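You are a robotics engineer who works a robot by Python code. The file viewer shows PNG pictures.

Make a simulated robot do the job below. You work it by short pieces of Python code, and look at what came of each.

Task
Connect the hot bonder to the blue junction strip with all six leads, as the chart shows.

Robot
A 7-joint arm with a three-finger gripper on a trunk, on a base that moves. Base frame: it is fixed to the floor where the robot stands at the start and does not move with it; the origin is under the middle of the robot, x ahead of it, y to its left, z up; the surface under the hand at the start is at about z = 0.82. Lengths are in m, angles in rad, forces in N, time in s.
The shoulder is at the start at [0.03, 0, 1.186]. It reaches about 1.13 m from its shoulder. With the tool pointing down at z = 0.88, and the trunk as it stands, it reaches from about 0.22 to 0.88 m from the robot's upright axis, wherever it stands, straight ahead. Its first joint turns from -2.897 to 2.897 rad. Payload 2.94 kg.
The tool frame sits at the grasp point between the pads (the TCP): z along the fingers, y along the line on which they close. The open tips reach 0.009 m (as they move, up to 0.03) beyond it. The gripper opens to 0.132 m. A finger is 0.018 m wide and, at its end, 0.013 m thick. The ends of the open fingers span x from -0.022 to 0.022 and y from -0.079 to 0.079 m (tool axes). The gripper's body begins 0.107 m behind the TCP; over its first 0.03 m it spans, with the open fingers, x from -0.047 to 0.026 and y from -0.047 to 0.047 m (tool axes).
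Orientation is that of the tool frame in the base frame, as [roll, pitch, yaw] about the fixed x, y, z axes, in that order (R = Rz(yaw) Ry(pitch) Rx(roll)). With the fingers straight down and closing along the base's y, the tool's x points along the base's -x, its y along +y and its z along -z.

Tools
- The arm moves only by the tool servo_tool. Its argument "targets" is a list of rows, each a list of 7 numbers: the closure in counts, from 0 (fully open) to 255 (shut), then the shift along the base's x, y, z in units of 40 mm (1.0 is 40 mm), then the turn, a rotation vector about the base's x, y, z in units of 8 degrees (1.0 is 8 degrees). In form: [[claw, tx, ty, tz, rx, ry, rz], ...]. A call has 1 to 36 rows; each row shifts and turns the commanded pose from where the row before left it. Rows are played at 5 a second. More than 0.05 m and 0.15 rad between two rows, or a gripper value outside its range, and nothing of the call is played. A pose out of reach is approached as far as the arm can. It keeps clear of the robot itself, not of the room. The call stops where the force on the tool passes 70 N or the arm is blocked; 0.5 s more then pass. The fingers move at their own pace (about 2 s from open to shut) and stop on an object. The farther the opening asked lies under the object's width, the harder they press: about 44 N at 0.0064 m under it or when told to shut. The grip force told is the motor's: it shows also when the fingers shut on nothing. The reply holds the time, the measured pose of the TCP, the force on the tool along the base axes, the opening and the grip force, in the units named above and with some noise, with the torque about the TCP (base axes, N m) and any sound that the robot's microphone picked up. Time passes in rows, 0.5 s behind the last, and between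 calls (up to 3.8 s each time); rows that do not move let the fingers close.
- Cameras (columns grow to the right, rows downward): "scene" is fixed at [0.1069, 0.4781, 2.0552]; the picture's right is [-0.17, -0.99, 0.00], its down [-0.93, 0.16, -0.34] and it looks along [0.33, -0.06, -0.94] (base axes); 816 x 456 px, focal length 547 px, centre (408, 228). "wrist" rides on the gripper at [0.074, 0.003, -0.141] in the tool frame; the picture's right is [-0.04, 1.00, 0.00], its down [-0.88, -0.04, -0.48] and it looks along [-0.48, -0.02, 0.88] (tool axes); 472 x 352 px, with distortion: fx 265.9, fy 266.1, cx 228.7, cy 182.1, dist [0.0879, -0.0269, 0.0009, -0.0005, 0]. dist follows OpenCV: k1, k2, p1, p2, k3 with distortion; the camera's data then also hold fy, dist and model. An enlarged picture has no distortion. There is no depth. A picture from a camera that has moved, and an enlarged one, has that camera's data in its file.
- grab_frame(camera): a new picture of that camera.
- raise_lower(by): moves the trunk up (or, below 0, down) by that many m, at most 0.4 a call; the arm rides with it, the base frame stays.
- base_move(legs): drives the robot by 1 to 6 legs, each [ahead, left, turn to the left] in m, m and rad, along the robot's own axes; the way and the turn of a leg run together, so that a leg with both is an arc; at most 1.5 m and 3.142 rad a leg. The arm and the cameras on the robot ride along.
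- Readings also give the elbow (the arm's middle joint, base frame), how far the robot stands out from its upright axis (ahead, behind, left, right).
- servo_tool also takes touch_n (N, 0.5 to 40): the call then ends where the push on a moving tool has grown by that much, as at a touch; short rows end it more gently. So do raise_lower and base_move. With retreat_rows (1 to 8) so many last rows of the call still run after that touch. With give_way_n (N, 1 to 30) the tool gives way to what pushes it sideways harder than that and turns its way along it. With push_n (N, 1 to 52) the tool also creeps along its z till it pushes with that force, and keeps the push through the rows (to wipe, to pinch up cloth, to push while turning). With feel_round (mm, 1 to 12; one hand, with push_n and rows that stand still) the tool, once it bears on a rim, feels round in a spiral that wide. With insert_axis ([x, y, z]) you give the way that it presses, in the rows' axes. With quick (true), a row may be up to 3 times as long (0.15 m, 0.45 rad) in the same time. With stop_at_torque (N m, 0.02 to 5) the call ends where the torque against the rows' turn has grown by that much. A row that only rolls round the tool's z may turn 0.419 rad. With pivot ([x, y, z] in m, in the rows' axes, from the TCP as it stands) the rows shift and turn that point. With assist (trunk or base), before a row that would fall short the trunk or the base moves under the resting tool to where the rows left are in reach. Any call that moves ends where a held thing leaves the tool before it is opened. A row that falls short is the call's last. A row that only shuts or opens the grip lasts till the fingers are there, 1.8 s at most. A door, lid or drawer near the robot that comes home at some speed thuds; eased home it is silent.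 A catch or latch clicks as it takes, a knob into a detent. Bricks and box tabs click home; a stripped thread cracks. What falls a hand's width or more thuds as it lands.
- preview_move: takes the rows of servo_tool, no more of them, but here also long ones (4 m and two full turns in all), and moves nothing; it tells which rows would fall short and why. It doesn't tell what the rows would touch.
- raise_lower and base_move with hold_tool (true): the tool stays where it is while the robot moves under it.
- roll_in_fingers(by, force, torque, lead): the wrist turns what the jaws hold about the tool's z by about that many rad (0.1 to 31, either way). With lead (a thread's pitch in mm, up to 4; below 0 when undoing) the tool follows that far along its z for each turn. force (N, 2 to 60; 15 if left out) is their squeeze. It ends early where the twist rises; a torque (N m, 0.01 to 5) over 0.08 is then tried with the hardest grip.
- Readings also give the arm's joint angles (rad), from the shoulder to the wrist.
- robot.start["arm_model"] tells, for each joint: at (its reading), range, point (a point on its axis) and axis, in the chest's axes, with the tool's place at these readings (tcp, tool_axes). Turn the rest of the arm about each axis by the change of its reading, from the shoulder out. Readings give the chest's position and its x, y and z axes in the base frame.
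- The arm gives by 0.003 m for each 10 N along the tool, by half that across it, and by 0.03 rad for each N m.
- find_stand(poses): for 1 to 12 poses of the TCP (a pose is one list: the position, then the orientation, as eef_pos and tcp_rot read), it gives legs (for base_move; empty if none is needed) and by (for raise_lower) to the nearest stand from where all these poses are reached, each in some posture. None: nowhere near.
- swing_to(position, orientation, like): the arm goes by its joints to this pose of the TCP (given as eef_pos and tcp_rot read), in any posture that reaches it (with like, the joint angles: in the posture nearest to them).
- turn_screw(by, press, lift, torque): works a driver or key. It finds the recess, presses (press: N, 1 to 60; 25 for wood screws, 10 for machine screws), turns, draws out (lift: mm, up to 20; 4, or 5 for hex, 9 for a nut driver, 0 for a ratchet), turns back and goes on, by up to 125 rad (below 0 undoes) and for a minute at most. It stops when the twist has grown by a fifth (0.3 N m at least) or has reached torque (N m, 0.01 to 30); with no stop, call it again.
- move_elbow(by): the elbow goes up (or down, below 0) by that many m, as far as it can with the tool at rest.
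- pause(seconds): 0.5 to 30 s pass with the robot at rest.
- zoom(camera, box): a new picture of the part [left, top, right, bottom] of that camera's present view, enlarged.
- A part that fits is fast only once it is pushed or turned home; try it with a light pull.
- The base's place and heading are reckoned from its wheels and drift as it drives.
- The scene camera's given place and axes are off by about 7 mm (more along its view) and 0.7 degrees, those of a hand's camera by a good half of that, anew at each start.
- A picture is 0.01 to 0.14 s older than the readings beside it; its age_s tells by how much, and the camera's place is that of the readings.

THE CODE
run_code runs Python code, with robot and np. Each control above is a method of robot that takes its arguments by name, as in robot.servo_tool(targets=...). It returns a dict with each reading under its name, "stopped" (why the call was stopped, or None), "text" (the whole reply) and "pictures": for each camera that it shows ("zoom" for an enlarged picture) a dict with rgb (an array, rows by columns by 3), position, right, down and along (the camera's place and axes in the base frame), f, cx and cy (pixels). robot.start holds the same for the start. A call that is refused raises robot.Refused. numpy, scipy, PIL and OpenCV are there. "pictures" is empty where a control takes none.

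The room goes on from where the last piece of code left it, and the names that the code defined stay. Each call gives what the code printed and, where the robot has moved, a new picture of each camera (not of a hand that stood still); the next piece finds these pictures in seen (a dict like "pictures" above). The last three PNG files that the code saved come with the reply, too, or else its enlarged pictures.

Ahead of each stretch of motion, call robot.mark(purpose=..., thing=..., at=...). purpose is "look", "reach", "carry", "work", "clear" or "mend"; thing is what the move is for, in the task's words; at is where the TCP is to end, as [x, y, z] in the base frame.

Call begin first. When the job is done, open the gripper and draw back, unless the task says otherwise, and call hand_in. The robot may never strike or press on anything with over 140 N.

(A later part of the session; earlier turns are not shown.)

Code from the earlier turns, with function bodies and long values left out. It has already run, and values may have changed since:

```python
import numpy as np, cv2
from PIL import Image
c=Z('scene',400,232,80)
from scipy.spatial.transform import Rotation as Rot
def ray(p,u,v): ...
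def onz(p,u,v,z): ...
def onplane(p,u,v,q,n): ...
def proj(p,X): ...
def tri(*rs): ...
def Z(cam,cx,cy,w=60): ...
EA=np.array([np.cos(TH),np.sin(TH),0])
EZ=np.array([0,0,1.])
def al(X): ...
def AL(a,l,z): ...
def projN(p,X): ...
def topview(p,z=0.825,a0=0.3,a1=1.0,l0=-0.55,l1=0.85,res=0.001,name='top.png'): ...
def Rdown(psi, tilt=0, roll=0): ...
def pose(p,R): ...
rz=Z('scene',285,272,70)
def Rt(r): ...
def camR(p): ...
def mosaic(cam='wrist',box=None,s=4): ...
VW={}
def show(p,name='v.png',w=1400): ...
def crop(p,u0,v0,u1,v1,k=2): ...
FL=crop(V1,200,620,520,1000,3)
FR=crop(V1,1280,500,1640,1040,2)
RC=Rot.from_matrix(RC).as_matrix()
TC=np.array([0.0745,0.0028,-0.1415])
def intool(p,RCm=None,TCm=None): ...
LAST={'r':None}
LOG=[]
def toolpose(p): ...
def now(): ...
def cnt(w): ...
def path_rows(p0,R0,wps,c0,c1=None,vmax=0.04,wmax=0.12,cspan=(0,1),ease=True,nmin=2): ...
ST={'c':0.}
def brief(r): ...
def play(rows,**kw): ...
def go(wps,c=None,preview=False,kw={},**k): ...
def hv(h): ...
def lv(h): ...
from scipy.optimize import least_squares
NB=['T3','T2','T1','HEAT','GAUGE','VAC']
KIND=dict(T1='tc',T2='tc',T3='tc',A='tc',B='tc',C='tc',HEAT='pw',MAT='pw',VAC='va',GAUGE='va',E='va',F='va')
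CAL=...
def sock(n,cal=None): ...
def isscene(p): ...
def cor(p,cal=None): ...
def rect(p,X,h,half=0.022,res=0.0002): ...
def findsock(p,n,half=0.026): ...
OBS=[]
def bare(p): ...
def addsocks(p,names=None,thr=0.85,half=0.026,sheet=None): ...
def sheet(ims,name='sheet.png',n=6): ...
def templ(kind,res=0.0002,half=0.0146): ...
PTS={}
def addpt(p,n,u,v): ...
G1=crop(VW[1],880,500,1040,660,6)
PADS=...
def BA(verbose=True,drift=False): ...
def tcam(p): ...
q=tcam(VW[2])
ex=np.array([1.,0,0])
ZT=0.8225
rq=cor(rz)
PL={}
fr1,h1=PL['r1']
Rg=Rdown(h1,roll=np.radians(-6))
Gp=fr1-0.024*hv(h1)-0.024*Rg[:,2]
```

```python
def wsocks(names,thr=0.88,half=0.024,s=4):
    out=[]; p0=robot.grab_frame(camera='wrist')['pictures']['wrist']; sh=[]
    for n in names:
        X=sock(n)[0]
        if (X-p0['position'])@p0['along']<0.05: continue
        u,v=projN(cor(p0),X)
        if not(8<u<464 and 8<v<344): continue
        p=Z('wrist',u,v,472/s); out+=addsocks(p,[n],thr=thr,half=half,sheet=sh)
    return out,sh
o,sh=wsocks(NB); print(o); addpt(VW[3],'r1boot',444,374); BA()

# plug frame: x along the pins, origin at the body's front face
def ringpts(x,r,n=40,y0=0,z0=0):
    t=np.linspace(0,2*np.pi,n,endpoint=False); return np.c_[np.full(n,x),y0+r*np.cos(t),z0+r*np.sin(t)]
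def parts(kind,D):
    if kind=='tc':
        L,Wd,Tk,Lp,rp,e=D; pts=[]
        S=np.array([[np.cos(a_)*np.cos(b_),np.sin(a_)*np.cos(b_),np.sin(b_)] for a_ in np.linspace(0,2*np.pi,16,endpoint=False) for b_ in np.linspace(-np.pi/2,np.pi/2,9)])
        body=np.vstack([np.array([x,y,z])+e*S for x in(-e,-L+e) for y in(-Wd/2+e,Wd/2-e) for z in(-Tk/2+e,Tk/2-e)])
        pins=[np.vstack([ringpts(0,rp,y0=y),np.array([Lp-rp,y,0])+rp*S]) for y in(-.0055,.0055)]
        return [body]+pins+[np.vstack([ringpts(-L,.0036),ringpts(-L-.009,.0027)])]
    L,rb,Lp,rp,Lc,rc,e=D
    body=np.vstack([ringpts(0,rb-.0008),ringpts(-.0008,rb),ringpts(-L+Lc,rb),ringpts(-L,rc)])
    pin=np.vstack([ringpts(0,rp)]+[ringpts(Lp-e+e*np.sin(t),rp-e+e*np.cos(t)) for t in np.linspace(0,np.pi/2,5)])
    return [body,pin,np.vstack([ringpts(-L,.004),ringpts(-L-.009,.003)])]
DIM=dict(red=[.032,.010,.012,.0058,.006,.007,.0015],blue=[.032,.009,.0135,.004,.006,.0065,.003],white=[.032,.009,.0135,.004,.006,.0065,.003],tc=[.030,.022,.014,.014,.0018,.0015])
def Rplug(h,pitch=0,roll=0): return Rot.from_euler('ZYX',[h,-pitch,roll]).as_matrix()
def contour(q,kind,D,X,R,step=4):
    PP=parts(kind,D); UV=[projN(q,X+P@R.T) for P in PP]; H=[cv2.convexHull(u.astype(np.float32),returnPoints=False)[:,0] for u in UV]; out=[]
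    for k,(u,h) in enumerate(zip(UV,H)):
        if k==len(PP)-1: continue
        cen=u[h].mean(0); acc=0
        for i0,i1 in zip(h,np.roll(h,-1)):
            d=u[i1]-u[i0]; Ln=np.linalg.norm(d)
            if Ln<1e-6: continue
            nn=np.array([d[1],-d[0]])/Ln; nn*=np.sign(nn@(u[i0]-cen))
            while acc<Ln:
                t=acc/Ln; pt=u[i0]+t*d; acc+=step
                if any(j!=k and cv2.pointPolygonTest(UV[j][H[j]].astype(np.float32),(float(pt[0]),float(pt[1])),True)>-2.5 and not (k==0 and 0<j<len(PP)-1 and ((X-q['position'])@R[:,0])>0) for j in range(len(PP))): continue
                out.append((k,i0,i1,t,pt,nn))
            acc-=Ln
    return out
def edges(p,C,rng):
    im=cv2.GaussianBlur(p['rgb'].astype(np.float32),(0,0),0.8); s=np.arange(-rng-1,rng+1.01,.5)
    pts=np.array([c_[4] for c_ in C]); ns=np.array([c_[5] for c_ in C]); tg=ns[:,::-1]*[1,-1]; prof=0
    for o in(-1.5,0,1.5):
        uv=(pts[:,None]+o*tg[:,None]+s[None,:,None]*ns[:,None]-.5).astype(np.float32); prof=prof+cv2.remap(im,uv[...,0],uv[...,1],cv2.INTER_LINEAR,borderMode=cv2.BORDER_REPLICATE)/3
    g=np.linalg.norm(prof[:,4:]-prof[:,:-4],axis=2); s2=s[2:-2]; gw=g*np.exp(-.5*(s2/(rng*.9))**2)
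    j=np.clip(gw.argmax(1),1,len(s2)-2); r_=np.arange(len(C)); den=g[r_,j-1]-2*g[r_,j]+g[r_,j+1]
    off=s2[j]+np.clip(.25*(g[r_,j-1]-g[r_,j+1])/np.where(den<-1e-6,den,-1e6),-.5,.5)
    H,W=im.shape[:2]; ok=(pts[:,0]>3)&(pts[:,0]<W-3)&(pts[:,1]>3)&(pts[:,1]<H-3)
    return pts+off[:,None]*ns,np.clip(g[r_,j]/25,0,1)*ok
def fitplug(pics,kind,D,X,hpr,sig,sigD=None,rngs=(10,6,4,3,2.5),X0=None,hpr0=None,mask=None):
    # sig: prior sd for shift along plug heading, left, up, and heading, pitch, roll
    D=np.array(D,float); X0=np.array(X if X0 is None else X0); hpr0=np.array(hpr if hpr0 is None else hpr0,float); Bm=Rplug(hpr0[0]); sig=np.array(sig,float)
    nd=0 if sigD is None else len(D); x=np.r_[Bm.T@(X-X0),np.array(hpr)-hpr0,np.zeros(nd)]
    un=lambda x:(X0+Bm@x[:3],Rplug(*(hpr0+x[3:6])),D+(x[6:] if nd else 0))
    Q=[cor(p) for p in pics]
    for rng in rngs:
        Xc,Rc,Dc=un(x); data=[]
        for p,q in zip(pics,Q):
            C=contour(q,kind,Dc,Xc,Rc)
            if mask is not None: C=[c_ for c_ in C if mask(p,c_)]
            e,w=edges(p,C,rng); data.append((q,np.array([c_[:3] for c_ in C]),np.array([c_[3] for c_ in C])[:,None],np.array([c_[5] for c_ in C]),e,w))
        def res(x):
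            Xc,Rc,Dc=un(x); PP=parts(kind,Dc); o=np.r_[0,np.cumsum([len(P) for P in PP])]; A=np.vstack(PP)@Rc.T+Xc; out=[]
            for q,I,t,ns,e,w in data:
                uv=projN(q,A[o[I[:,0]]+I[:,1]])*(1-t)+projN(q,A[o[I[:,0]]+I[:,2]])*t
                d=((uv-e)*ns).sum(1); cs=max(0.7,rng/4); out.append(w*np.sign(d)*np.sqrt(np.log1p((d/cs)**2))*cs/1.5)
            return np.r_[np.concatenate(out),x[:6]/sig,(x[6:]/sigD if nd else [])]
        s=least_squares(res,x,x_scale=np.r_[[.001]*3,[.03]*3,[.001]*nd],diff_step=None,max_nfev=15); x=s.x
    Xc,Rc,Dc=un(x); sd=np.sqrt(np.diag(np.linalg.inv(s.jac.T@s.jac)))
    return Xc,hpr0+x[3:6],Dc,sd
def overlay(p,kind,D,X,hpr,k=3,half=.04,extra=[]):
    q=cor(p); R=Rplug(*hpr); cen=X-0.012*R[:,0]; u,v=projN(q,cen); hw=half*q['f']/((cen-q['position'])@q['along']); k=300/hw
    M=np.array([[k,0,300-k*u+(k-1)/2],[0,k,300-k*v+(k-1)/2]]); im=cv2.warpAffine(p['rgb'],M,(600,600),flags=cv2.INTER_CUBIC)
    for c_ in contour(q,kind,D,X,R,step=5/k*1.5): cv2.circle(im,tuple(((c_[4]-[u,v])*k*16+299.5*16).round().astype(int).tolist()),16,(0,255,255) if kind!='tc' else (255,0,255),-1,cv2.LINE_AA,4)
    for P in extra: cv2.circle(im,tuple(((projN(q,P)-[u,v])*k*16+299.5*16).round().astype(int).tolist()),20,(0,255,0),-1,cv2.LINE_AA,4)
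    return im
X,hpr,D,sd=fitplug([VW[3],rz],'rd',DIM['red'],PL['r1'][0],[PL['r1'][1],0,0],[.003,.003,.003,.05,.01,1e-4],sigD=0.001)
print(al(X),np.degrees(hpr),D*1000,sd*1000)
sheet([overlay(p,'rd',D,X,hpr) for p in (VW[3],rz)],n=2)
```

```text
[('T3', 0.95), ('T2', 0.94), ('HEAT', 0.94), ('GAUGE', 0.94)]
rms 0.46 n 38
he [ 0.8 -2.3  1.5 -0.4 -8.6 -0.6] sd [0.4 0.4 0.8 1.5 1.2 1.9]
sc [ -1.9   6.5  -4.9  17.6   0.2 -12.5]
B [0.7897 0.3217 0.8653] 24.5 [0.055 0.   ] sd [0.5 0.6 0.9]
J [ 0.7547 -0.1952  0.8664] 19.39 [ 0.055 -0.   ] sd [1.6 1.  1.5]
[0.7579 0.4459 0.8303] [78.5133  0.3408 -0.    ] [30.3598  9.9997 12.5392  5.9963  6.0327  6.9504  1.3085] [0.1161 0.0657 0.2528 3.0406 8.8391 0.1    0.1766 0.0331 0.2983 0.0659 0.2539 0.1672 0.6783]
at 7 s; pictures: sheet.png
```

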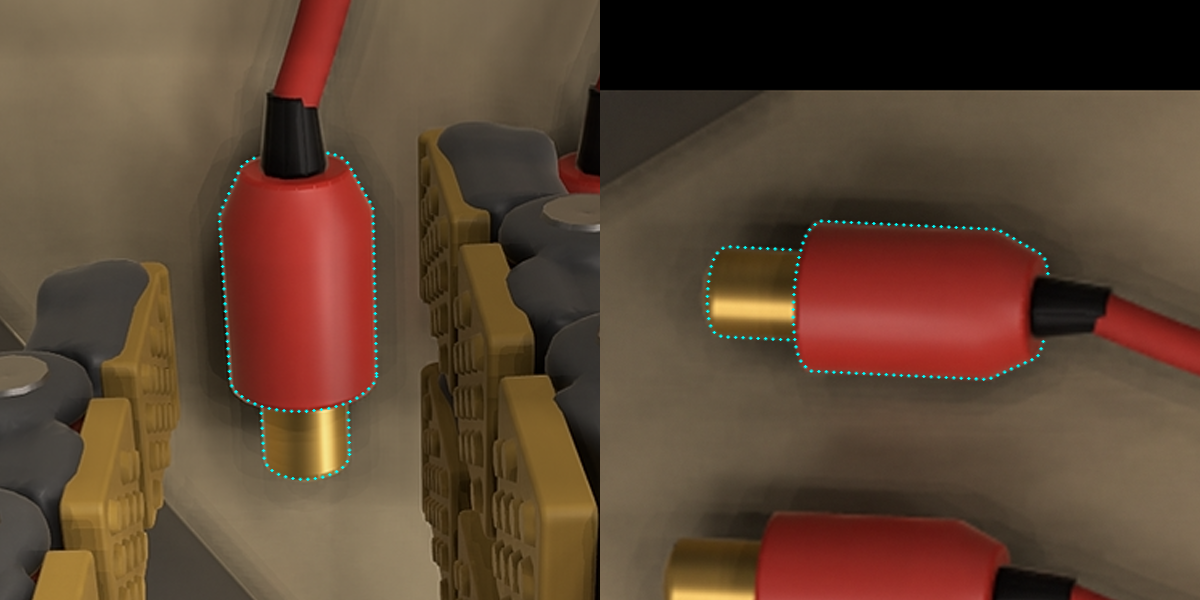

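```python
DIM['red']=[.0303,.010,.0125,.006,.006,.007,.0013]; ZT=0.8203
Xr1,h1=X.copy(),hpr[0]
def grasp_pose(X,h,back=0.024,zt=0.024,tilt=2,roll=0):
    R=Rdown(h,np.radians(tilt),np.radians(roll)); return X-back*hv(h)-zt*R[:,2],R
Gp,Rg=grasp_pose(Xr1,h1,roll=-5)
robot.mark(purpose='reach',thing='red lead',at=[float(x) for x in Gp])
r=go([(Gp-0.025*Rg[:,2],Rg),(Gp,Rg)],vmax=0.015,kw=dict(touch_n=6))
p=Z('wrist',232,190,118)
```

```text
t 9.1 al [0.7411 0.4285 0.8535] head 78.7 zaxis [ 0.094  0.014 -0.996] F(a,l,z) [-0.4  0.7 -0.3] T [-0.03 -0.01  0.  ] open 0.0262 grip 0.1 | stopped: None
   > joints allow a turn about the tool's z of: [3.491, -2.443]
   err mm [-0.8  1.6 -0.7] deg [-0.16 -0.07 -0.04] rows 6 q [-0.394, 0.747, 0.429, 1.204, -0.089, 0.679, -0.501]
at 9 s; pictures: scene, wrist, 109_zoom.png
```

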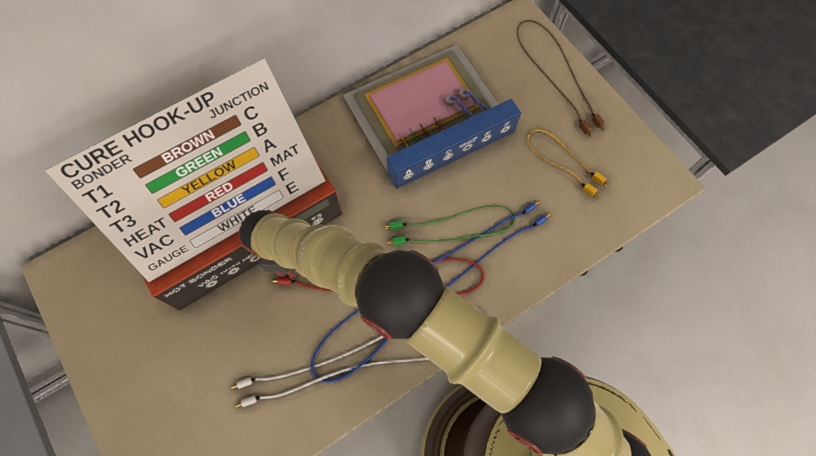

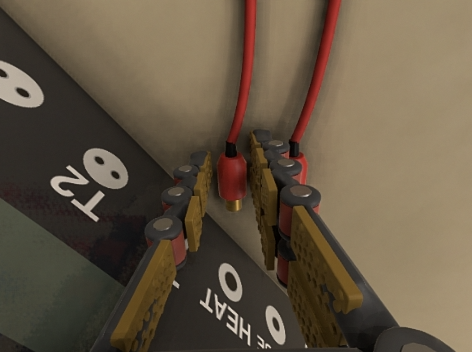

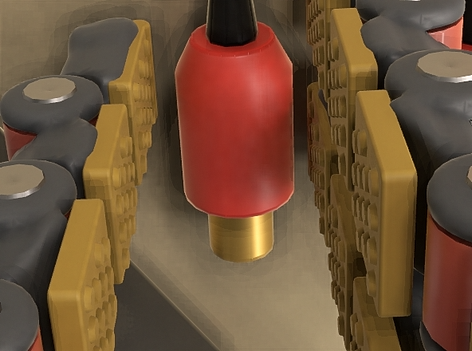

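```python
X,hpr,D,sd=fitplug([p],'rd',DIM['red'],Xr1,[h1,0,0],[.003,.003,1e-5,.05,1e-4,1e-4]); print(al(X)-al(Xr1),np.degrees(hpr))
o,sh=wsocks(NB); print(o); BA()
for e_,t_,pp,RR in LOG: print((al(np.array(e_)-pp)*1000).round(1),(Rot.from_matrix(Rot.from_euler('xyz',t_).as_matrix()@RR.T).as_rotvec()*1000).round(1))
def still(c,n=1): return [[float(c),0,0,0,0,0,0]]*n
r=play(still(cnt(0.012),3))
p=Z('wrist',232,180,118)
```

```text
[-0.0005 -0.0007  0.    ] [81.042 -0.    -0.   ]
[('T2', 0.97), ('HEAT', 0.97), ('GAUGE', 0.97)]
   T3 [0.6803 0.3776 1.0419] [ 0.61 -0.07]
   HEAT [0.6803 0.3776 1.0419] [ 0.32 -0.65]
   GAUGE [0.6803 0.3776 1.0419] [ 0.39 -0.72]
   T2 [0.6832 0.3726 0.9917] [-2.35  0.2 ]
   HEAT [0.6832 0.3726 0.9917] [-1.92  0.68]
   GAUGE [0.6832 0.3726 0.9917] [-1.58  0.99]
rms 1.56 n 41
he [ 0.7 -1.6  1.9  3.  -8.4  3.2] sd [0.4 0.4 0.8 1.5 1.3 1.9]
sc [  0.3   5.5  -5.1  15.8  -1.3 -10.1]
B [0.7896 0.3216 0.8638] 24.41 [ 0.0551 -0.0005] sd [0.5 0.6 0.9]
J [ 0.7531 -0.1955  0.8644] 19.21 [0.0551 0.    ] sd [1.7 1.  1.5]
[ 0.6 -0.5  0.8] [0.3 0.  1.1]
[-0.9  2.  -0.1] [-0.3  0.3 -2.3]
[1.  0.1 1.5] [ 2.6 -1.  -0.1]
t 10.7 al [0.741  0.4292 0.8536] head 79.1 zaxis [ 0.092  0.013 -0.996] F(a,l,z) [0.  0.1 0. ] T [ 0.03 -0.01  0.05] open 0.0197 grip 43.5 | stopped: None
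   > mean force: [-0.07, 0.13, -0.13]
   > joints allow a turn about the tool's z of: [3.491, -2.443]
at 11 s; pictures: scene, wrist, 114_zoom.png, 115_zoom.png, 118_zoom.png
```

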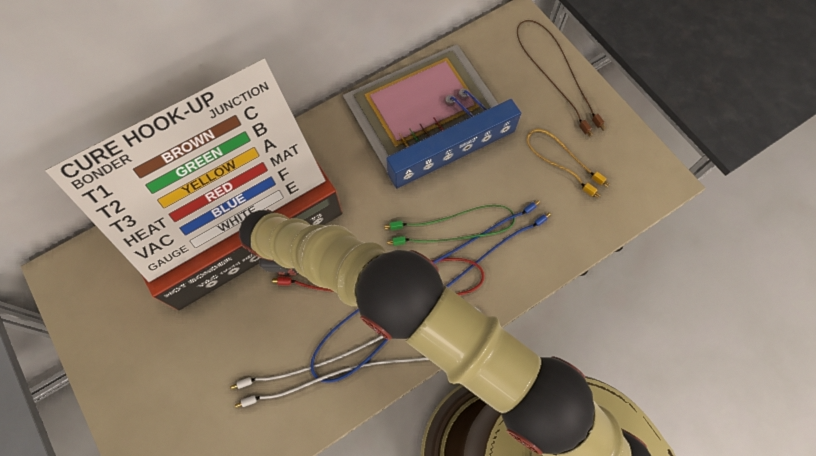

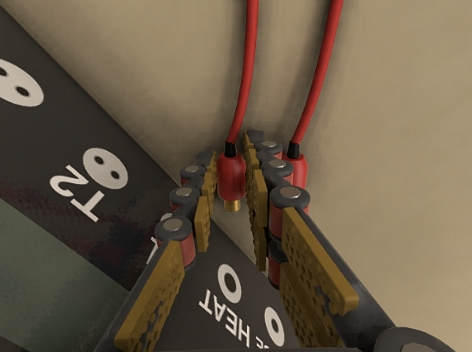

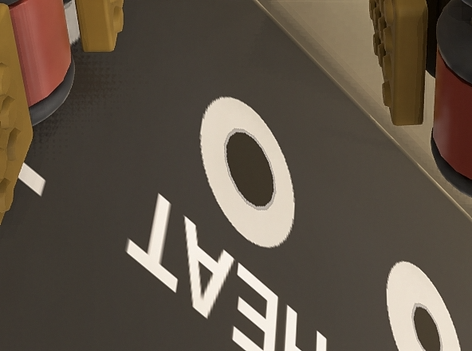

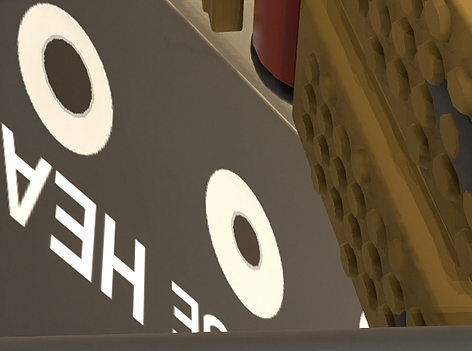

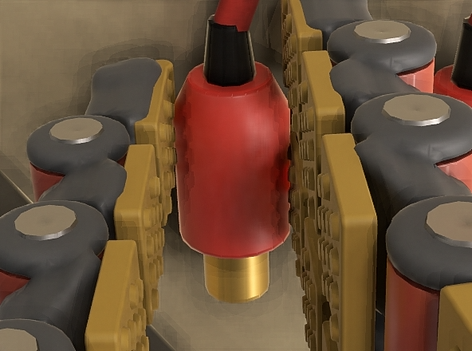

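```python
VC={}
def vkey(p): return tuple(np.r_[p['position'],p['right']].round(4))
def cor(p,cal=None,vc=None):
    cal=cal or CAL; q=dict(p); R=Rot.from_matrix(camR(p)).as_matrix(); o=np.array(p['position'],float)
    if isscene(p): e=cal['sc']
    else:
        e=cal['he']; v=(VC if vc is None else vc).get(vkey(p))
        if v is not None:
            t=o-R@RC.T@TC; dR=Rot.from_rotvec(v[3:]).as_matrix(); o=t+v[:3]+dR@(o-t); R=dR@R
    R2=R@Rot.from_rotvec(e[3:]).as_matrix()
    q.update(position=o+R@e[:3],right=R2[:,0],down=R2[:,1],along=R2[:,2]); return q
SP,SR=0.0008,0.0018
def BA(verbose=True):
    names=[n for n in PTS if sum(o[1]==n for o in OBS)>1]
    for n in names:
        if PTS[n] is None: PTS[n]=tri(*[ray(cor(o[0]),*o[2]) for o in OBS if o[1]==n])[0]
    groups={}
    for p,n,uv in OBS:
        if n in KIND or n in names: groups.setdefault('s' if isscene(p) else vkey(p),[]).append((p,n,uv))
    keys=[k for k in groups if k!='s']; o1=24+3*len(names)
    x0=np.r_[CAL['he'],CAL['sc'],CAL['B'],CAL['J'],np.ravel([PTS[n] for n in names]),np.ravel([VC.get(k,np.zeros(6)) for k in keys])]
    def un(x): return dict(he=x[:6],sc=x[6:12],B=x[12:18],J=x[18:24]),{n:x[24+3*k:27+3*k] for k,n in enumerate(names)},{k_:x[o1+6*k:o1+6*k+6] for k,k_ in enumerate(keys)}
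    def res(x,rep=False):
        cal,pts,vc=un(x); out=[]; SK={n:sock(n,cal)[0] for n in KIND}; SK.update(pts)
        for k,L in groups.items():
            q=cor(L[0][0],cal,vc)
            for p,n,uv in L:
                d=SK[n]-q['position']; dz=d@q['along']
                e=np.array([d@q['right']-(uv[0]-p['cx'])/p['f']*dz,d@q['down']-(uv[1]-p['cy'])/p['f']*dz]); out+=list(e/(0.0002 if n in KIND else 0.0004))
                if rep and np.abs(e).max()>rep: print('  ',n,'scene' if isscene(p) else al(p['position']),(e*1000).round(2))
        q=cor(PADS[0][0],cal,{})
        for p,X,uv in PADS:
            q.update(f=p['f'],cx=p['cx'],cy=p['cy']); out+=list((projN(q,X)-uv)*.17/q['f']/0.0008)
        out+=list(cal['he'][:3]/.003)+list(cal['he'][3:]/.006)+list(cal['sc'][:3]/.01)+list(cal['sc'][3:]/.015)
        out+=[(cal['B'][4]-.055)/.0001,(cal['J'][4]-.055)/.0001,cal['B'][5]/.001,cal['J'][5]/.001,(cal['B'][2]-cal['J'][2])/.001]
        for k in keys: out+=list(vc[k][:3]/SP)+list(vc[k][3:]/SR)
        return np.array(out)
    s=least_squares(res,x0,x_scale=0.001,loss='soft_l1',f_scale=2,max_nfev=12); cal,pts,vc=un(s.x); CAL.update({k:v.copy() for k,v in cal.items()}); PTS.update(pts); VC.update(vc)
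    sd=np.sqrt(np.diag(np.linalg.inv(s.jac.T@s.jac)))
    if verbose:
        res(s.x,0.0005); print('rms',np.sqrt(np.mean(s.fun**2)).round(2),'n',len(OBS),'last view corr',(al(vc[keys[-1]][:3])*1000).round(1))
        print('he',(CAL['he']*1000).round(1),'sd',(sd[:6]*1000).round(1))
        for k,o in (('B',12),('J',18)): print(k,al(CAL[k][:3]),np.degrees(CAL[k][3]).round(2),CAL[k][4:],'sd',(sd[o:o+3]*1000).round(1))
o,sh=wsocks(NB); print(o); BA()
for k,v in VC.items(): print((al(v[:3])*1000).round(1),(v[3:]*1000).round(1))
Pg=p
t2=Z('wrist',104,168,60); Image.fromarray(t2['rgb']).resize((944,704),Image.LANCZOS).save('t2.png')
X,hpr,D,sd=fitplug([VW[3]],'rd',DIM['red'],Xr1,[h1,0,0],[.003,.003,.003,.05,1e-4,1e-4]); print('on table',al(X),np.degrees(hpr),sd[:3]*1000)
X,hpr,D,sd=fitplug([Pg],'rd',DIM['red'],X,[h1,0,0],[.003,.003,.002,.05,.03,1e-4]); print('gripped',al(X),np.degrees(hpr),sd*1000)
sheet([overlay(Pg,'rd',D,X,hpr)],n=1)
```

```text
[('T2', 0.98), ('HEAT', 0.97), ('GAUGE', 0.97)]
rms 0.44 n 44 last view corr [ 0.6 -1.1  0.2]
he [-0.2 -1.7  1.5  3.4 -4.1  2.8] sd [0.6 0.5 0.8 2.4 2.4 3.2]
B [0.7885 0.3225 0.8641] 24.4 [ 0.055  -0.0002] sd [0.6 0.8 1. ]
J [ 0.7528 -0.1944  0.864 ] 19.26 [ 0.055 -0.   ] sd [2.  1.3 1.3]
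[ 0.  -0.6 -0.6] [-1.2 -0.   0.1]
[-0.3  0.7  0.2] [-0.2  0.3  0.4]
[-1.   1.1 -0.9] [-0.1  0.5 -0.1]
[ 0.4 -0.1  1. ] [ 0.8  0.2 -0.5]
[ 0.6 -1.1  0.2] [ 0.1  0.  -0.3]
on table [0.7566 0.4467 0.8298] [78.3581  0.      0.    ] [0.23   0.078  0.4931]
gripped [0.7566 0.4459 0.8297] [78.3414  0.4495  0.    ] [ 0.2239  0.0528  0.3227  2.628  10.5168  0.1   ]
at 11 s; pictures: t2.png, sheet.png
```

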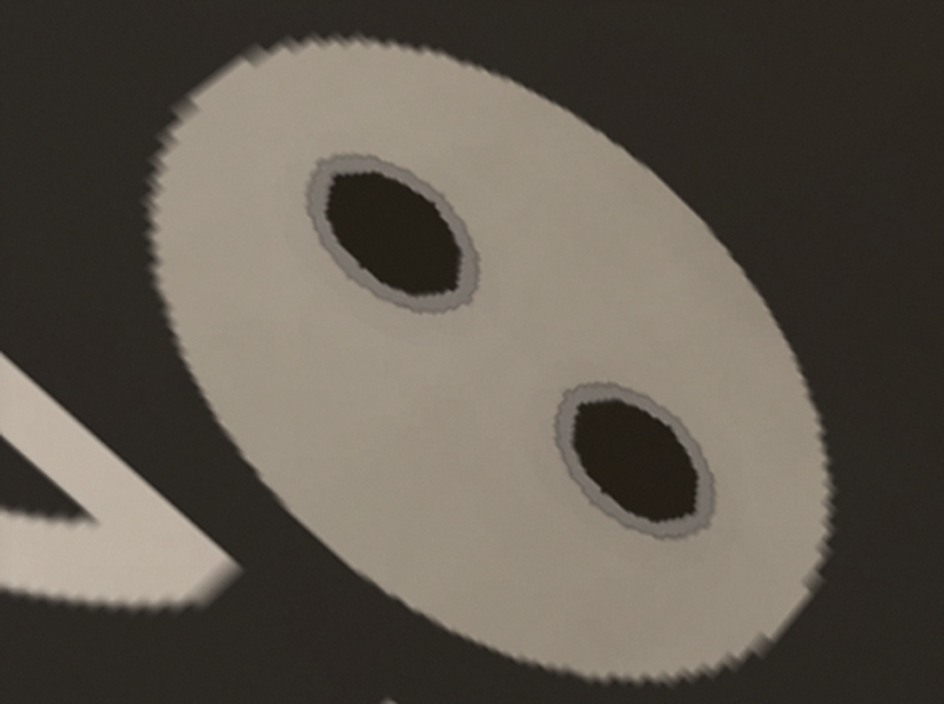

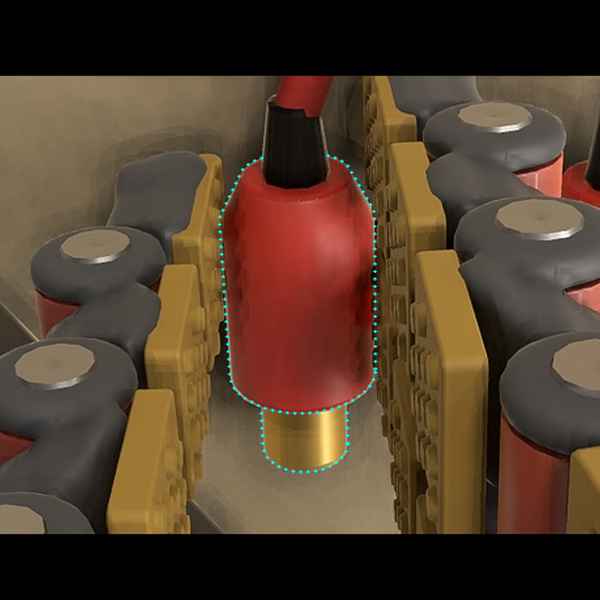

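```python
def toolw(p):
    t,R=toolpose(p); v=VC.get(vkey(p))
    if v is not None: t=t+v[:3]; R=Rot.from_rotvec(v[3:]).as_matrix()@R
    return t,R
def hpr_of(R):
    y,p_,r_=Rot.from_matrix(R).as_euler('ZYX'); return np.array([y,-p_,r_])
HELD={}
def sethold(p,kind,D,X,hpr):
    t,R=toolw(p); HELD.update(kind=kind,D=D,x=R.T@(X-t),R=R.T@Rplug(*hpr))
    print('in hand mm',(HELD['x']*1000).round(1),'axis',HELD['R'][:,0].round(3),'side',HELD['R'][:,1].round(3))
def ins_pose(n,gap):
    # gap: from the pin's tip to the panel (below 0: inside)
    S,h=sock(n); Lp=HELD['D'][3 if HELD['kind']=='tc' else 2]; Rh=HELD['R']
    if HELD['kind']!='tc':
        ax=Rh[:,0]; y=np.array([0,1.,0]); y-=ax*(y@ax); y/=np.linalg.norm(y); Rh=np.stack([ax,y,np.cross(ax,y)],1)
    R=Rplug(h)@Rh.T
    return S-(Lp+gap)*hv(h)-R@HELD['x'],R
sethold(Pg,'rd',DIM['red'],X,hpr)
Pi,Ri=ins_pose('MAT',0.010); p0,R0=now(); print(al(Pi),Ri[:,2])
robot.mark(purpose='carry',thing='red lead',at=[float(x) for x in ins_pose('MAT',-0.0125)[0]])
wp=[(p0-0.04*R0[:,2]-0.005*EA,R0),(AL(0.68,0.36,0.99),Rdown(np.radians(66))),(AL(0.61,0.15,1.07),Rdown(np.radians(42))),(AL(0.66,-0.05,0.97),Rdown(np.radians(23))),(Pi-0.02*hv(sock('MAT')[1])+0.012*EZ,Ri),(Pi,Ri)]
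go(wp,preview=True); r=go(wp)
```

```text
in hand mm [-22.4  -0.1  24.9] axis [-1.    -0.011  0.024] side [-0.013  0.996 -0.088]
[ 0.7159 -0.0814  0.8883] [ 0.0224  0.0081 -0.9997]
21 every row is in reach
t 12.6 al [0.6785 0.3505 0.9979] head 64.3 zaxis [ 0.01   0.004 -1.   ] F(a,l,z) [-0.3  0.3 -0.3] T [-0.   -0.01  0.01] open 0.012 grip 0.1 | stopped: stopped in row 8: the held thing left the tool; the commanded pose is now the measured one
   > joints allow a turn about the tool's z of: [3.316, -2.443]
   > stopped in row 8: the held thing left the tool; the commanded pose is now the measured one
   err mm [-37.4 431.8 109.6] deg [-0.93  0.4  44.42] rows 21 q [-0.291, 0.403, 0.428, 1.457, 0.002, 0.834, -0.424]
at 13 s; pictures: scene, wrist
```

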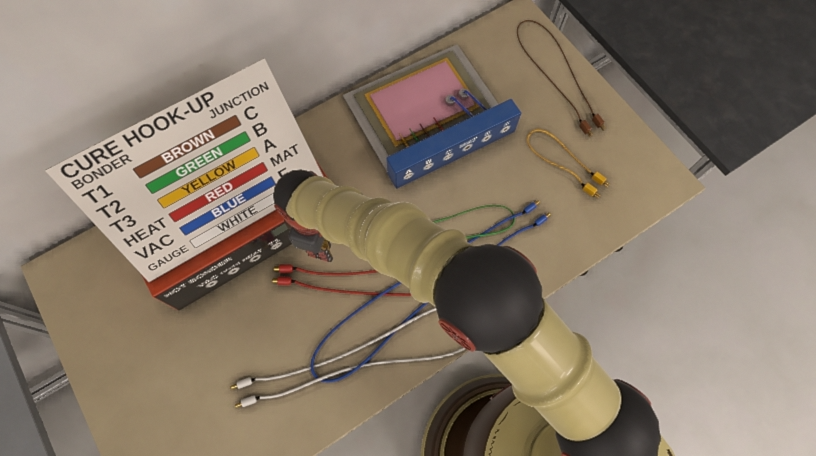

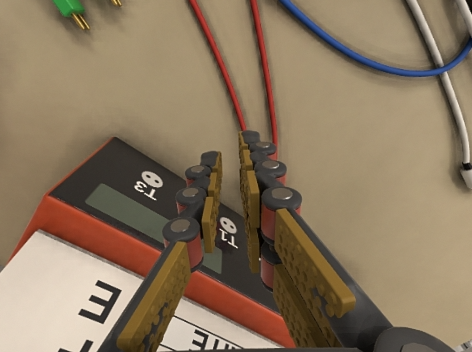

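```python
s1=Z('scene',285,274,70)
show(dict(rgb=cv2.resize(Pg['rgb'],None,fx=3,fy=3,interpolation=cv2.INTER_CUBIC)),'pg.png',w=None)
w1=Z('wrist',232,185,160); show(dict(rgb=cv2.resize(w1['rgb'],None,fx=3,fy=3,interpolation=cv2.INTER_CUBIC)),'w1.png',w=None)
show(s1,'s1.png')
print(LAST['r']['text'])
```

```text
clock: 12.6
eef_pos: [0.4801, 0.5933, 0.9984]
tcp_rot: [-3.137, 0.011, -2.02]
wrist_force: [-0.4, 0.1, -0.3]
torque: [0.0, -0.01, 0.01]
opening: 0.012
finger_force: 0.1
joint angles: [-0.291, 0.403, 0.428, 1.457, 0.002, 0.834, -0.424]
elbow: [0.2136, 0.3644, 1.5131]
joints allow a turn about the tool's z of: [3.316, -2.443]
trunk travel left (down, up): [-0.25, 0.29]
robot x, y, heading: [-0.0266, 0.1737, 0.408]
stands out: [0.692, 0.286, 0.303, 0.27]
chest position: [-0.0243, 0.1809, 1.1854]
chest axes: [[0.9184, 0.3956, -0.0066], [-0.3956, 0.9184, -0.004], [0.0045, 0.0063, 1.0]]
stopped in row 8: the held thing left the tool; the commanded pose is now the measured one
at 13 s; pictures: pg.png, w1.png, s1.png
```

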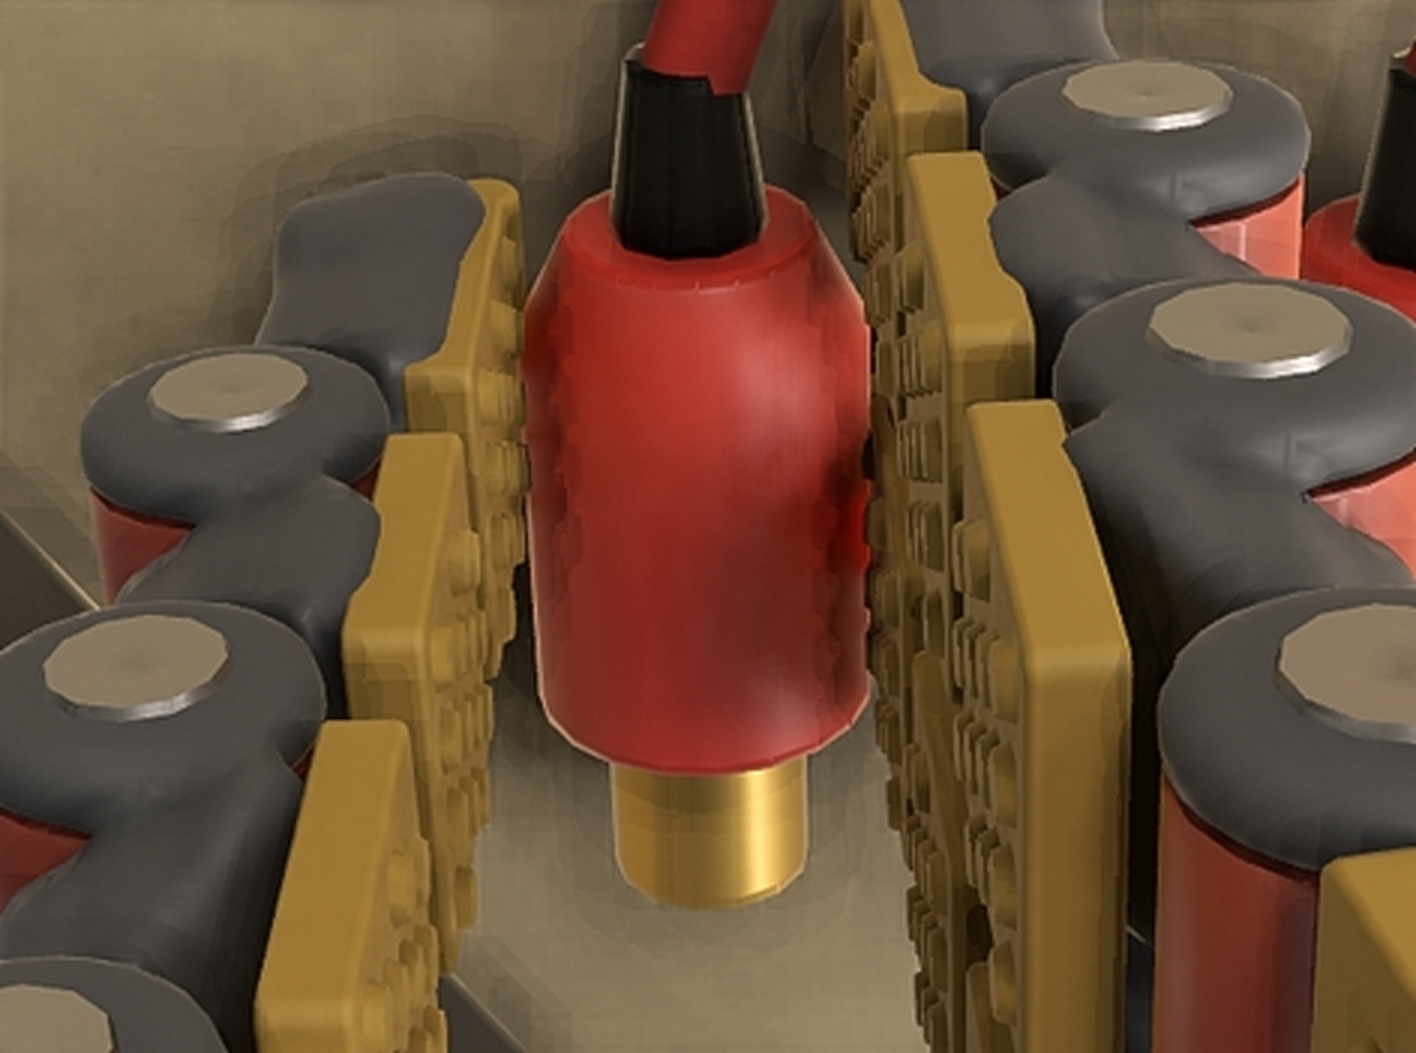

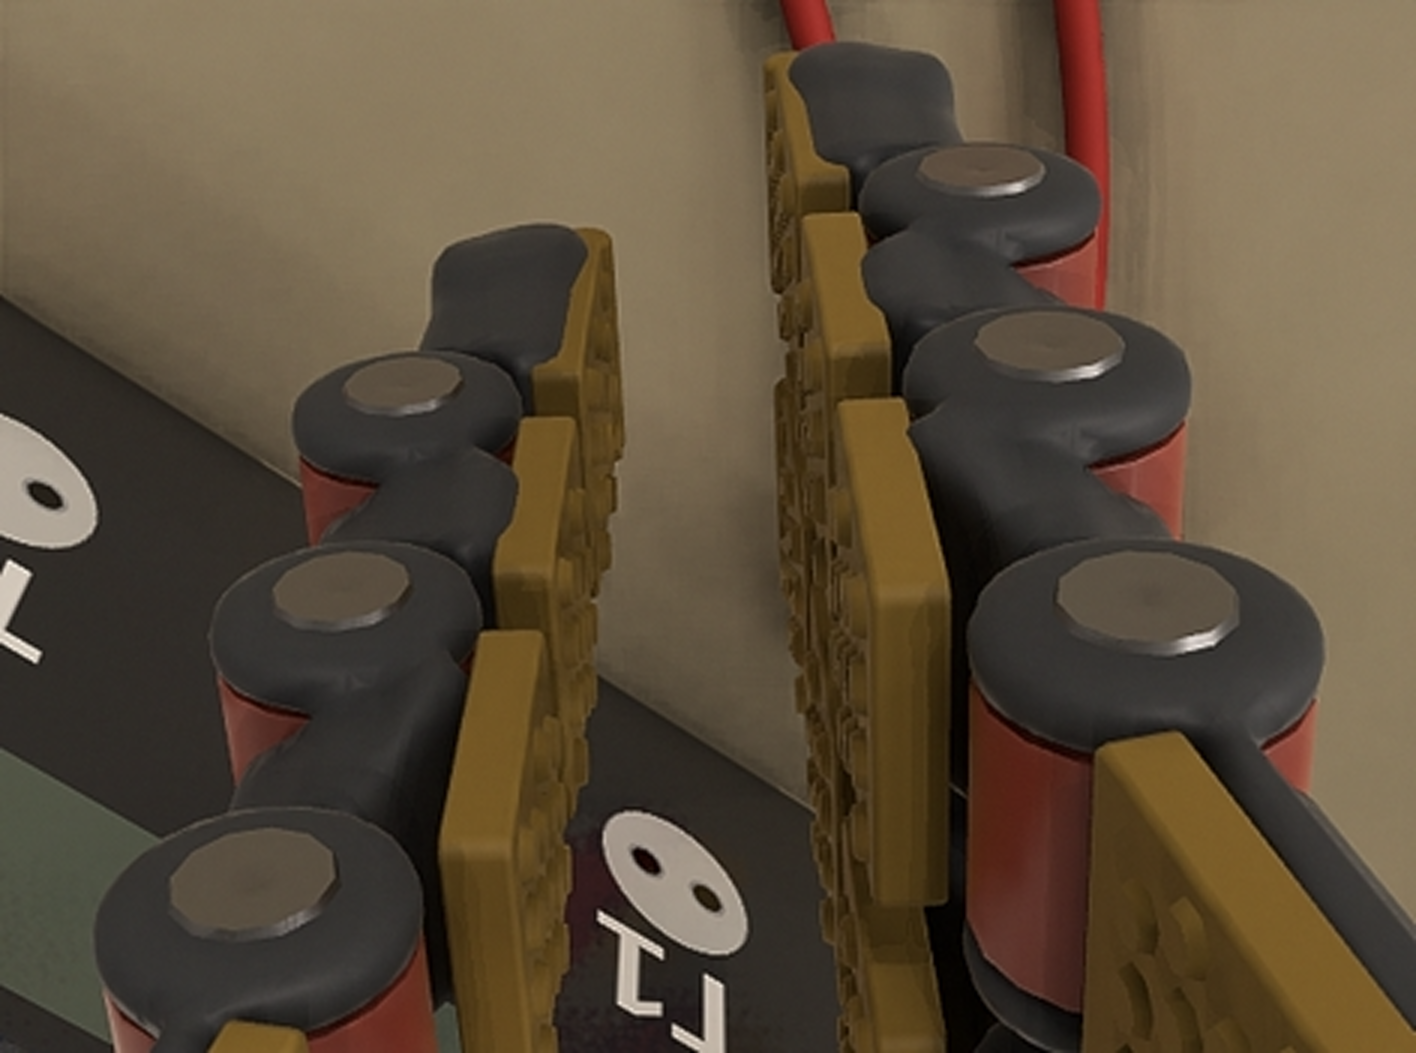

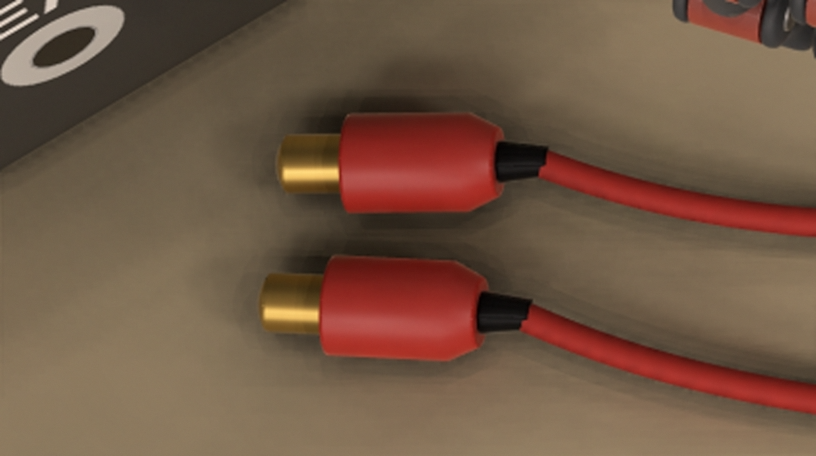

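```python
def tcam(p):
    q=intool(p); e=CAL['he']; R2=RC@Rot.from_rotvec(e[3:]).as_matrix(); q.update(position=TC+RC@e[:3],right=R2[:,0],down=R2[:,1],along=R2[:,2]); return q
def tp(p,u,v,x,k=1): return (onplane(tcam(p),u/k,v/k,x*ex,ex)*1000).round(1)
for nm,p,L in [('grip',Pg,[('th tip',516,186,.0085),('th root',470,372,.0085),('th p2 tip',460,437,.0085),('th p2 root',430,640,.0085),('th p3 tip',408,725,.0085),('th hub1',229,385,.011),('th hub2',136,660,.011),('f root',897,95,.0215),('f p2 tip',908,157,.0215),('f p3 tip',969,405,.0215),('f hub1',1146,89,.024),('f hub2',1250,322,.024)]),
               ('empty',w1,[('th tip',609,232,.0085),('th root',581,367,.0085),('th p2 tip',573,421,.0085),('th p2 root',553,570,.0085),('th p3 tip',541,634,.0085),('th hub1',403,380,.011),('th hub2',342,587,.011),('f tip',766,58,.0215),('f root',802,170,.0215),('f p2 tip',802,216,.0215),('f p3 tip',840,402,.0215),('f hub1',980,168,.024),('f hub2',1049,340,.024)])]:
    print(nm)
    for n,u,v,x in L: print('  ',n,tp(p,u,v,x,3))
print('open')
for n,p,u,v,x in [('th tip',FL,772,100,.0085),('th root',FL,553,347,.0085),('th hub1',FL,240,365,.011),('f tip',FR,138,65,.0215),('f root',FR,300,195,.0215),('f hub1',FR,533,190,.024)]: print('  ',n,tp(p,u,v,x))
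```

```text
grip
   th tip [ 8.5 -9.5 29.5]
   th root [  8.5 -10.7   4.8]
   th p2 tip [  8.5 -10.8  -2.5]
   th p2 root [  8.5 -10.9 -22. ]
   th p3 tip [  8.5 -11.3 -28.9]
   th hub1 [ 11.  -21.8  -0.9]
   th hub2 [ 11.  -22.4 -27. ]
   f root [21.5 10.8  6.3]
   f p2 tip [21.5 10.8 -1.9]
   f p3 tip [ 21.5  11.5 -28.2]
   f hub1 [24.  21.8 -1.2]
   f hub2 [ 24.   22.4 -27.1]
empty
   th tip [ 8.5 -6.2 28.9]
   th root [ 8.5 -7.4  4.7]
   th p2 tip [ 8.5 -7.6 -3.5]
   th p2 root [  8.5  -8.  -22.6]
   th p3 tip [  8.5  -8.3 -29.6]
   th hub1 [ 11.  -18.5  -1.5]
   th hub2 [ 11.  -19.1 -27.9]
   f tip [21.5  6.2 29.3]
   f root [21.5  7.8  5.5]
   f p2 tip [21.5  7.5 -2.6]
   f p3 tip [ 21.5   8.3 -29. ]
   f hub1 [24.  18.4 -2.3]
   f hub2 [ 24.   19.2 -27.9]
open
   th tip [  8.5 -67.2   9.2]
   th root [  8.5 -67.8 -16.4]
   th hub1 [ 11.  -78.5 -21.4]
   f tip [21.5 67.2  9.4]
   f root [ 21.5  67.8 -15.6]
   f hub1 [ 24.   78.1 -22.1]
at 13 s; pictures: none, as the robot has not moved
```

```python
ZT=0.8198
def scenefit(p,name,fr,bk,roll=0,z=None,kind='rd',show_=True):
    q=cor(p); D=DIM[name if kind=='rd' else 'tc']; z=(ZT+(D[1] if kind=='rd' else (D[2]/2 if roll==0 else D[1]/2))) if z is None else z
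    f_=onz(q,*fr,z); b_=onz(q,*bk,z); h=np.arctan2(*(f_-b_)[1::-1])
    X,hpr,D,sd=fitplug([p],kind,D,f_,[h,0,roll],[.003,.003,1e-5,.1,.02,1e-4])
    print(name,al(X),np.degrees(hpr).round(1)); return X,hpr,overlay(p,kind,D,X,hpr)
A1=scenefit(s1,'red',(340,163),(500,161)); A2=scenefit(s1,'red',(321,304),(483,311))
X1,h1=A1[0],A1[1][0]; B1=Rplug(h1); print('r2 in r1 frame',B1.T@(A2[0]-X1),'face',(sock('T1')[0]-X1)@hv(CAL['B'][3]))
for u,v in [(546,162),(620,187),(700,207),(815,222),(528,315),(620,352),(700,376),(815,399)]: print((B1.T@(onz(cor(s1),u,v,ZT+.007)-X1)*1000).round(1))
robot.mark(purpose='mend',thing='red lead',at=[float(x) for x in X1-0.023*hv(h1)+0.021*EZ])
Rb=Rdown(h1-np.radians(7),roll=np.radians(-2))
Pb=X1-0.054*hv(h1)+0.0005*lv(h1); Pb[2]=ZT+0.0295+0.035
r=go([(Pb+0.04*EZ-0.005*EA,Rb),(Pb,Rb)],c=cnt(0.027),cspan=(0,0.3))
p=Z('wrist',240,170,157); o,sh=wsocks(NB); print(o); BA(); show(dict(rgb=cv2.resize(p['rgb'],None,fx=2,fy=2,interpolation=cv2.INTER_CUBIC)),'v.png')
```

```text
red [0.7482 0.4532 0.8298] [82.1  0.9  0. ]
red [0.7241 0.47   0.8298] [78.7  1.1  0. ]
r2 in r1 frame [0.0017 0.0293 0.    ] face 0.03875748521135486
[-39.1  -0.5  -3. ]
[-54.2   5.   -3. ]
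[-70.5   9.4  -3. ]
[-93.7  12.9  -3. ]
[-37.2  31.2  -3. ]
[-55.9  39.1  -3. ]
[-72.1  44.3  -3. ]
[-95.1  49.4  -3. ]
t 14.7 al [0.7173 0.4048 0.8858] head 75.1 zaxis [ 0.034 -0.    -0.999] F(a,l,z) [ 0.8  0.3 -0.4] T [ 0.01 -0.   -0.02] open 0.0269 grip 0.1 | stopped: None
   > joints allow a turn about the tool's z of: [3.491, -2.443]
   err mm [-2.1 -2.6  1.5] deg [ 0.49 -0.04 -0.01] rows 6 q [-0.363, 0.66, 0.442, 1.272, -0.035, 0.737, -0.513]
[('T3', 0.95), ('T2', 0.95), ('HEAT', 0.96), ('GAUGE', 0.96)]
rms 0.43 n 48 last view corr [-0.3  0.5 -0.5]
he [-0.1 -1.8  1.5  3.  -4.3  2.7] sd [0.5 0.5 0.8 2.3 2.3 3.2]
B [0.7887 0.3224 0.8642] 24.41 [ 0.055  -0.0002] sd [0.6 0.7 0.9]
J [ 0.753  -0.1945  0.8642] 19.27 [0.055 0.   ] sd [2.  1.2 1.2]
at 15 s; pictures: scene, wrist, v.png
```

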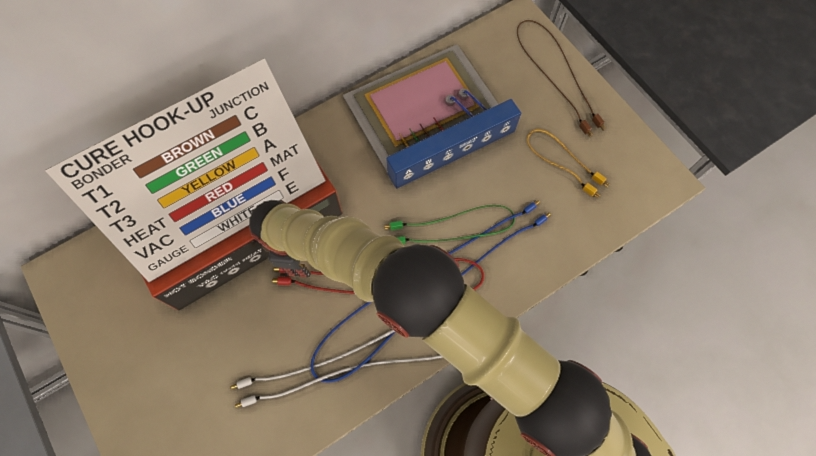

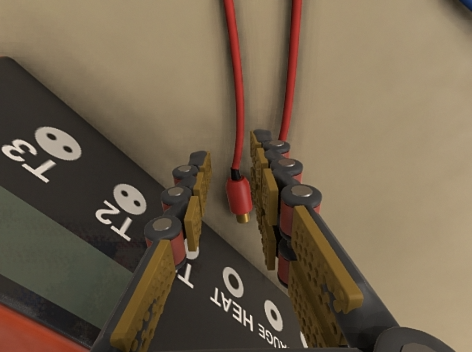

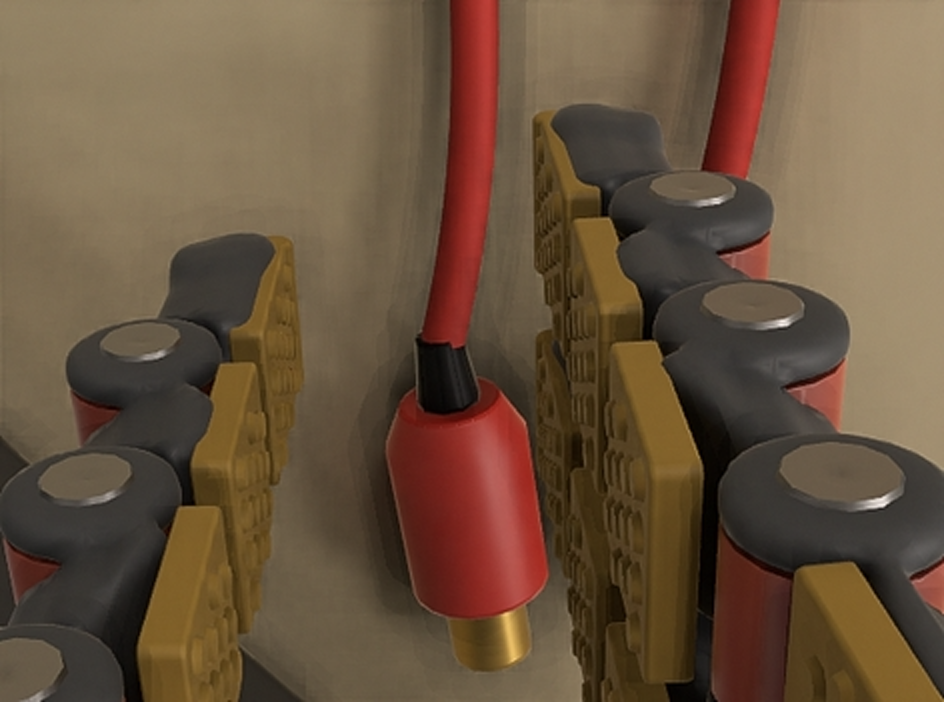

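```python
EST={'p':None,'R':None,'key':None}
def now():
    p=robot.grab_frame(camera='wrist')['pictures']['wrist']
    if vkey(p) in VC: return toolw(p)
    if EST['key']==vkey(p): return EST['p'].copy(),EST['R'].copy()
    t,R=toolpose(p); r=LAST['r']
    if r is not None and np.linalg.norm(np.array(r['eef_pos'])-t)<0.005:
        t=(t+np.array(r['eef_pos']))/2; R=Rot.from_matrix([R,Rt(r)]).mean().as_matrix()
    return t,R
def play(rows,**kw):
    p0,R0=now(); r=robot.servo_tool(targets=rows,**kw); ST['c']=rows[-1][0]; LAST['r']=r; EST['key']=None
    t,R=now()
    if r['stopped'] is None and not any(k in kw for k in('push_n','give_way_n')):
        A=np.array(rows); pp=p0+A[:,1:4].sum(0)*0.04; Rp=R0
        for w in A[:,4:]: Rp=Rot.from_rotvec(np.radians(w*8)).as_matrix()@Rp
        k=0.5 if np.linalg.norm(pp-p0)<0.06 else 0.3
        if np.linalg.norm(pp-t)<0.004: t=t+k*(pp-t)
    EST.update(p=t,R=R,key=vkey(robot.grab_frame(camera='wrist')['pictures']['wrist'])); brief(r); return r
X,hpr,D,sd=fitplug([p],'rd',DIM['red'],X1,[h1,0,0],[.003,.003,.001,.05,.01,1e-4]); print(al(X),np.degrees(hpr)); X1,h1=X,hpr[0]; B1=Rplug(h1)
Pb=X1-0.054*hv(h1)+0.0005*lv(h1); Pb[2]=ZT+0.0295+0.006
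Pc=Pb-0.010*EZ
p0,R0=now(); rows=path_rows(p0,R0,[(Pb,Rb)],ST['c'],vmax=0.012)+path_rows(Pb,Rb,[(Pc,Rb)],ST['c'],vmax=0.0012,ease=False)
r=play(rows,touch_n=3)
```

```text
[0.7483 0.4527 0.83  ] [81.8457 -0.0184 -0.    ]
t 18.0 al [0.7198 0.4072 0.8502] head 75.1 zaxis [ 0.032 -0.01  -0.999] F(a,l,z) [-0.1  0.3  0.2] T [0.03 0.01 0.  ] open 0.0269 grip 0.0 | stopped: stopped in row 12: the force on the tool changed by as much as was asked; the commanded pose now lies on the row's line, as far along as the tool got
   > joints allow a turn about the tool's z of: [3.491, -2.443]
   > stopped in row 12: the force on the tool changed by as much as was asked; the commanded pose now lies on the row's line, as far along as the tool got
at 18 s; pictures: scene, wrist
```

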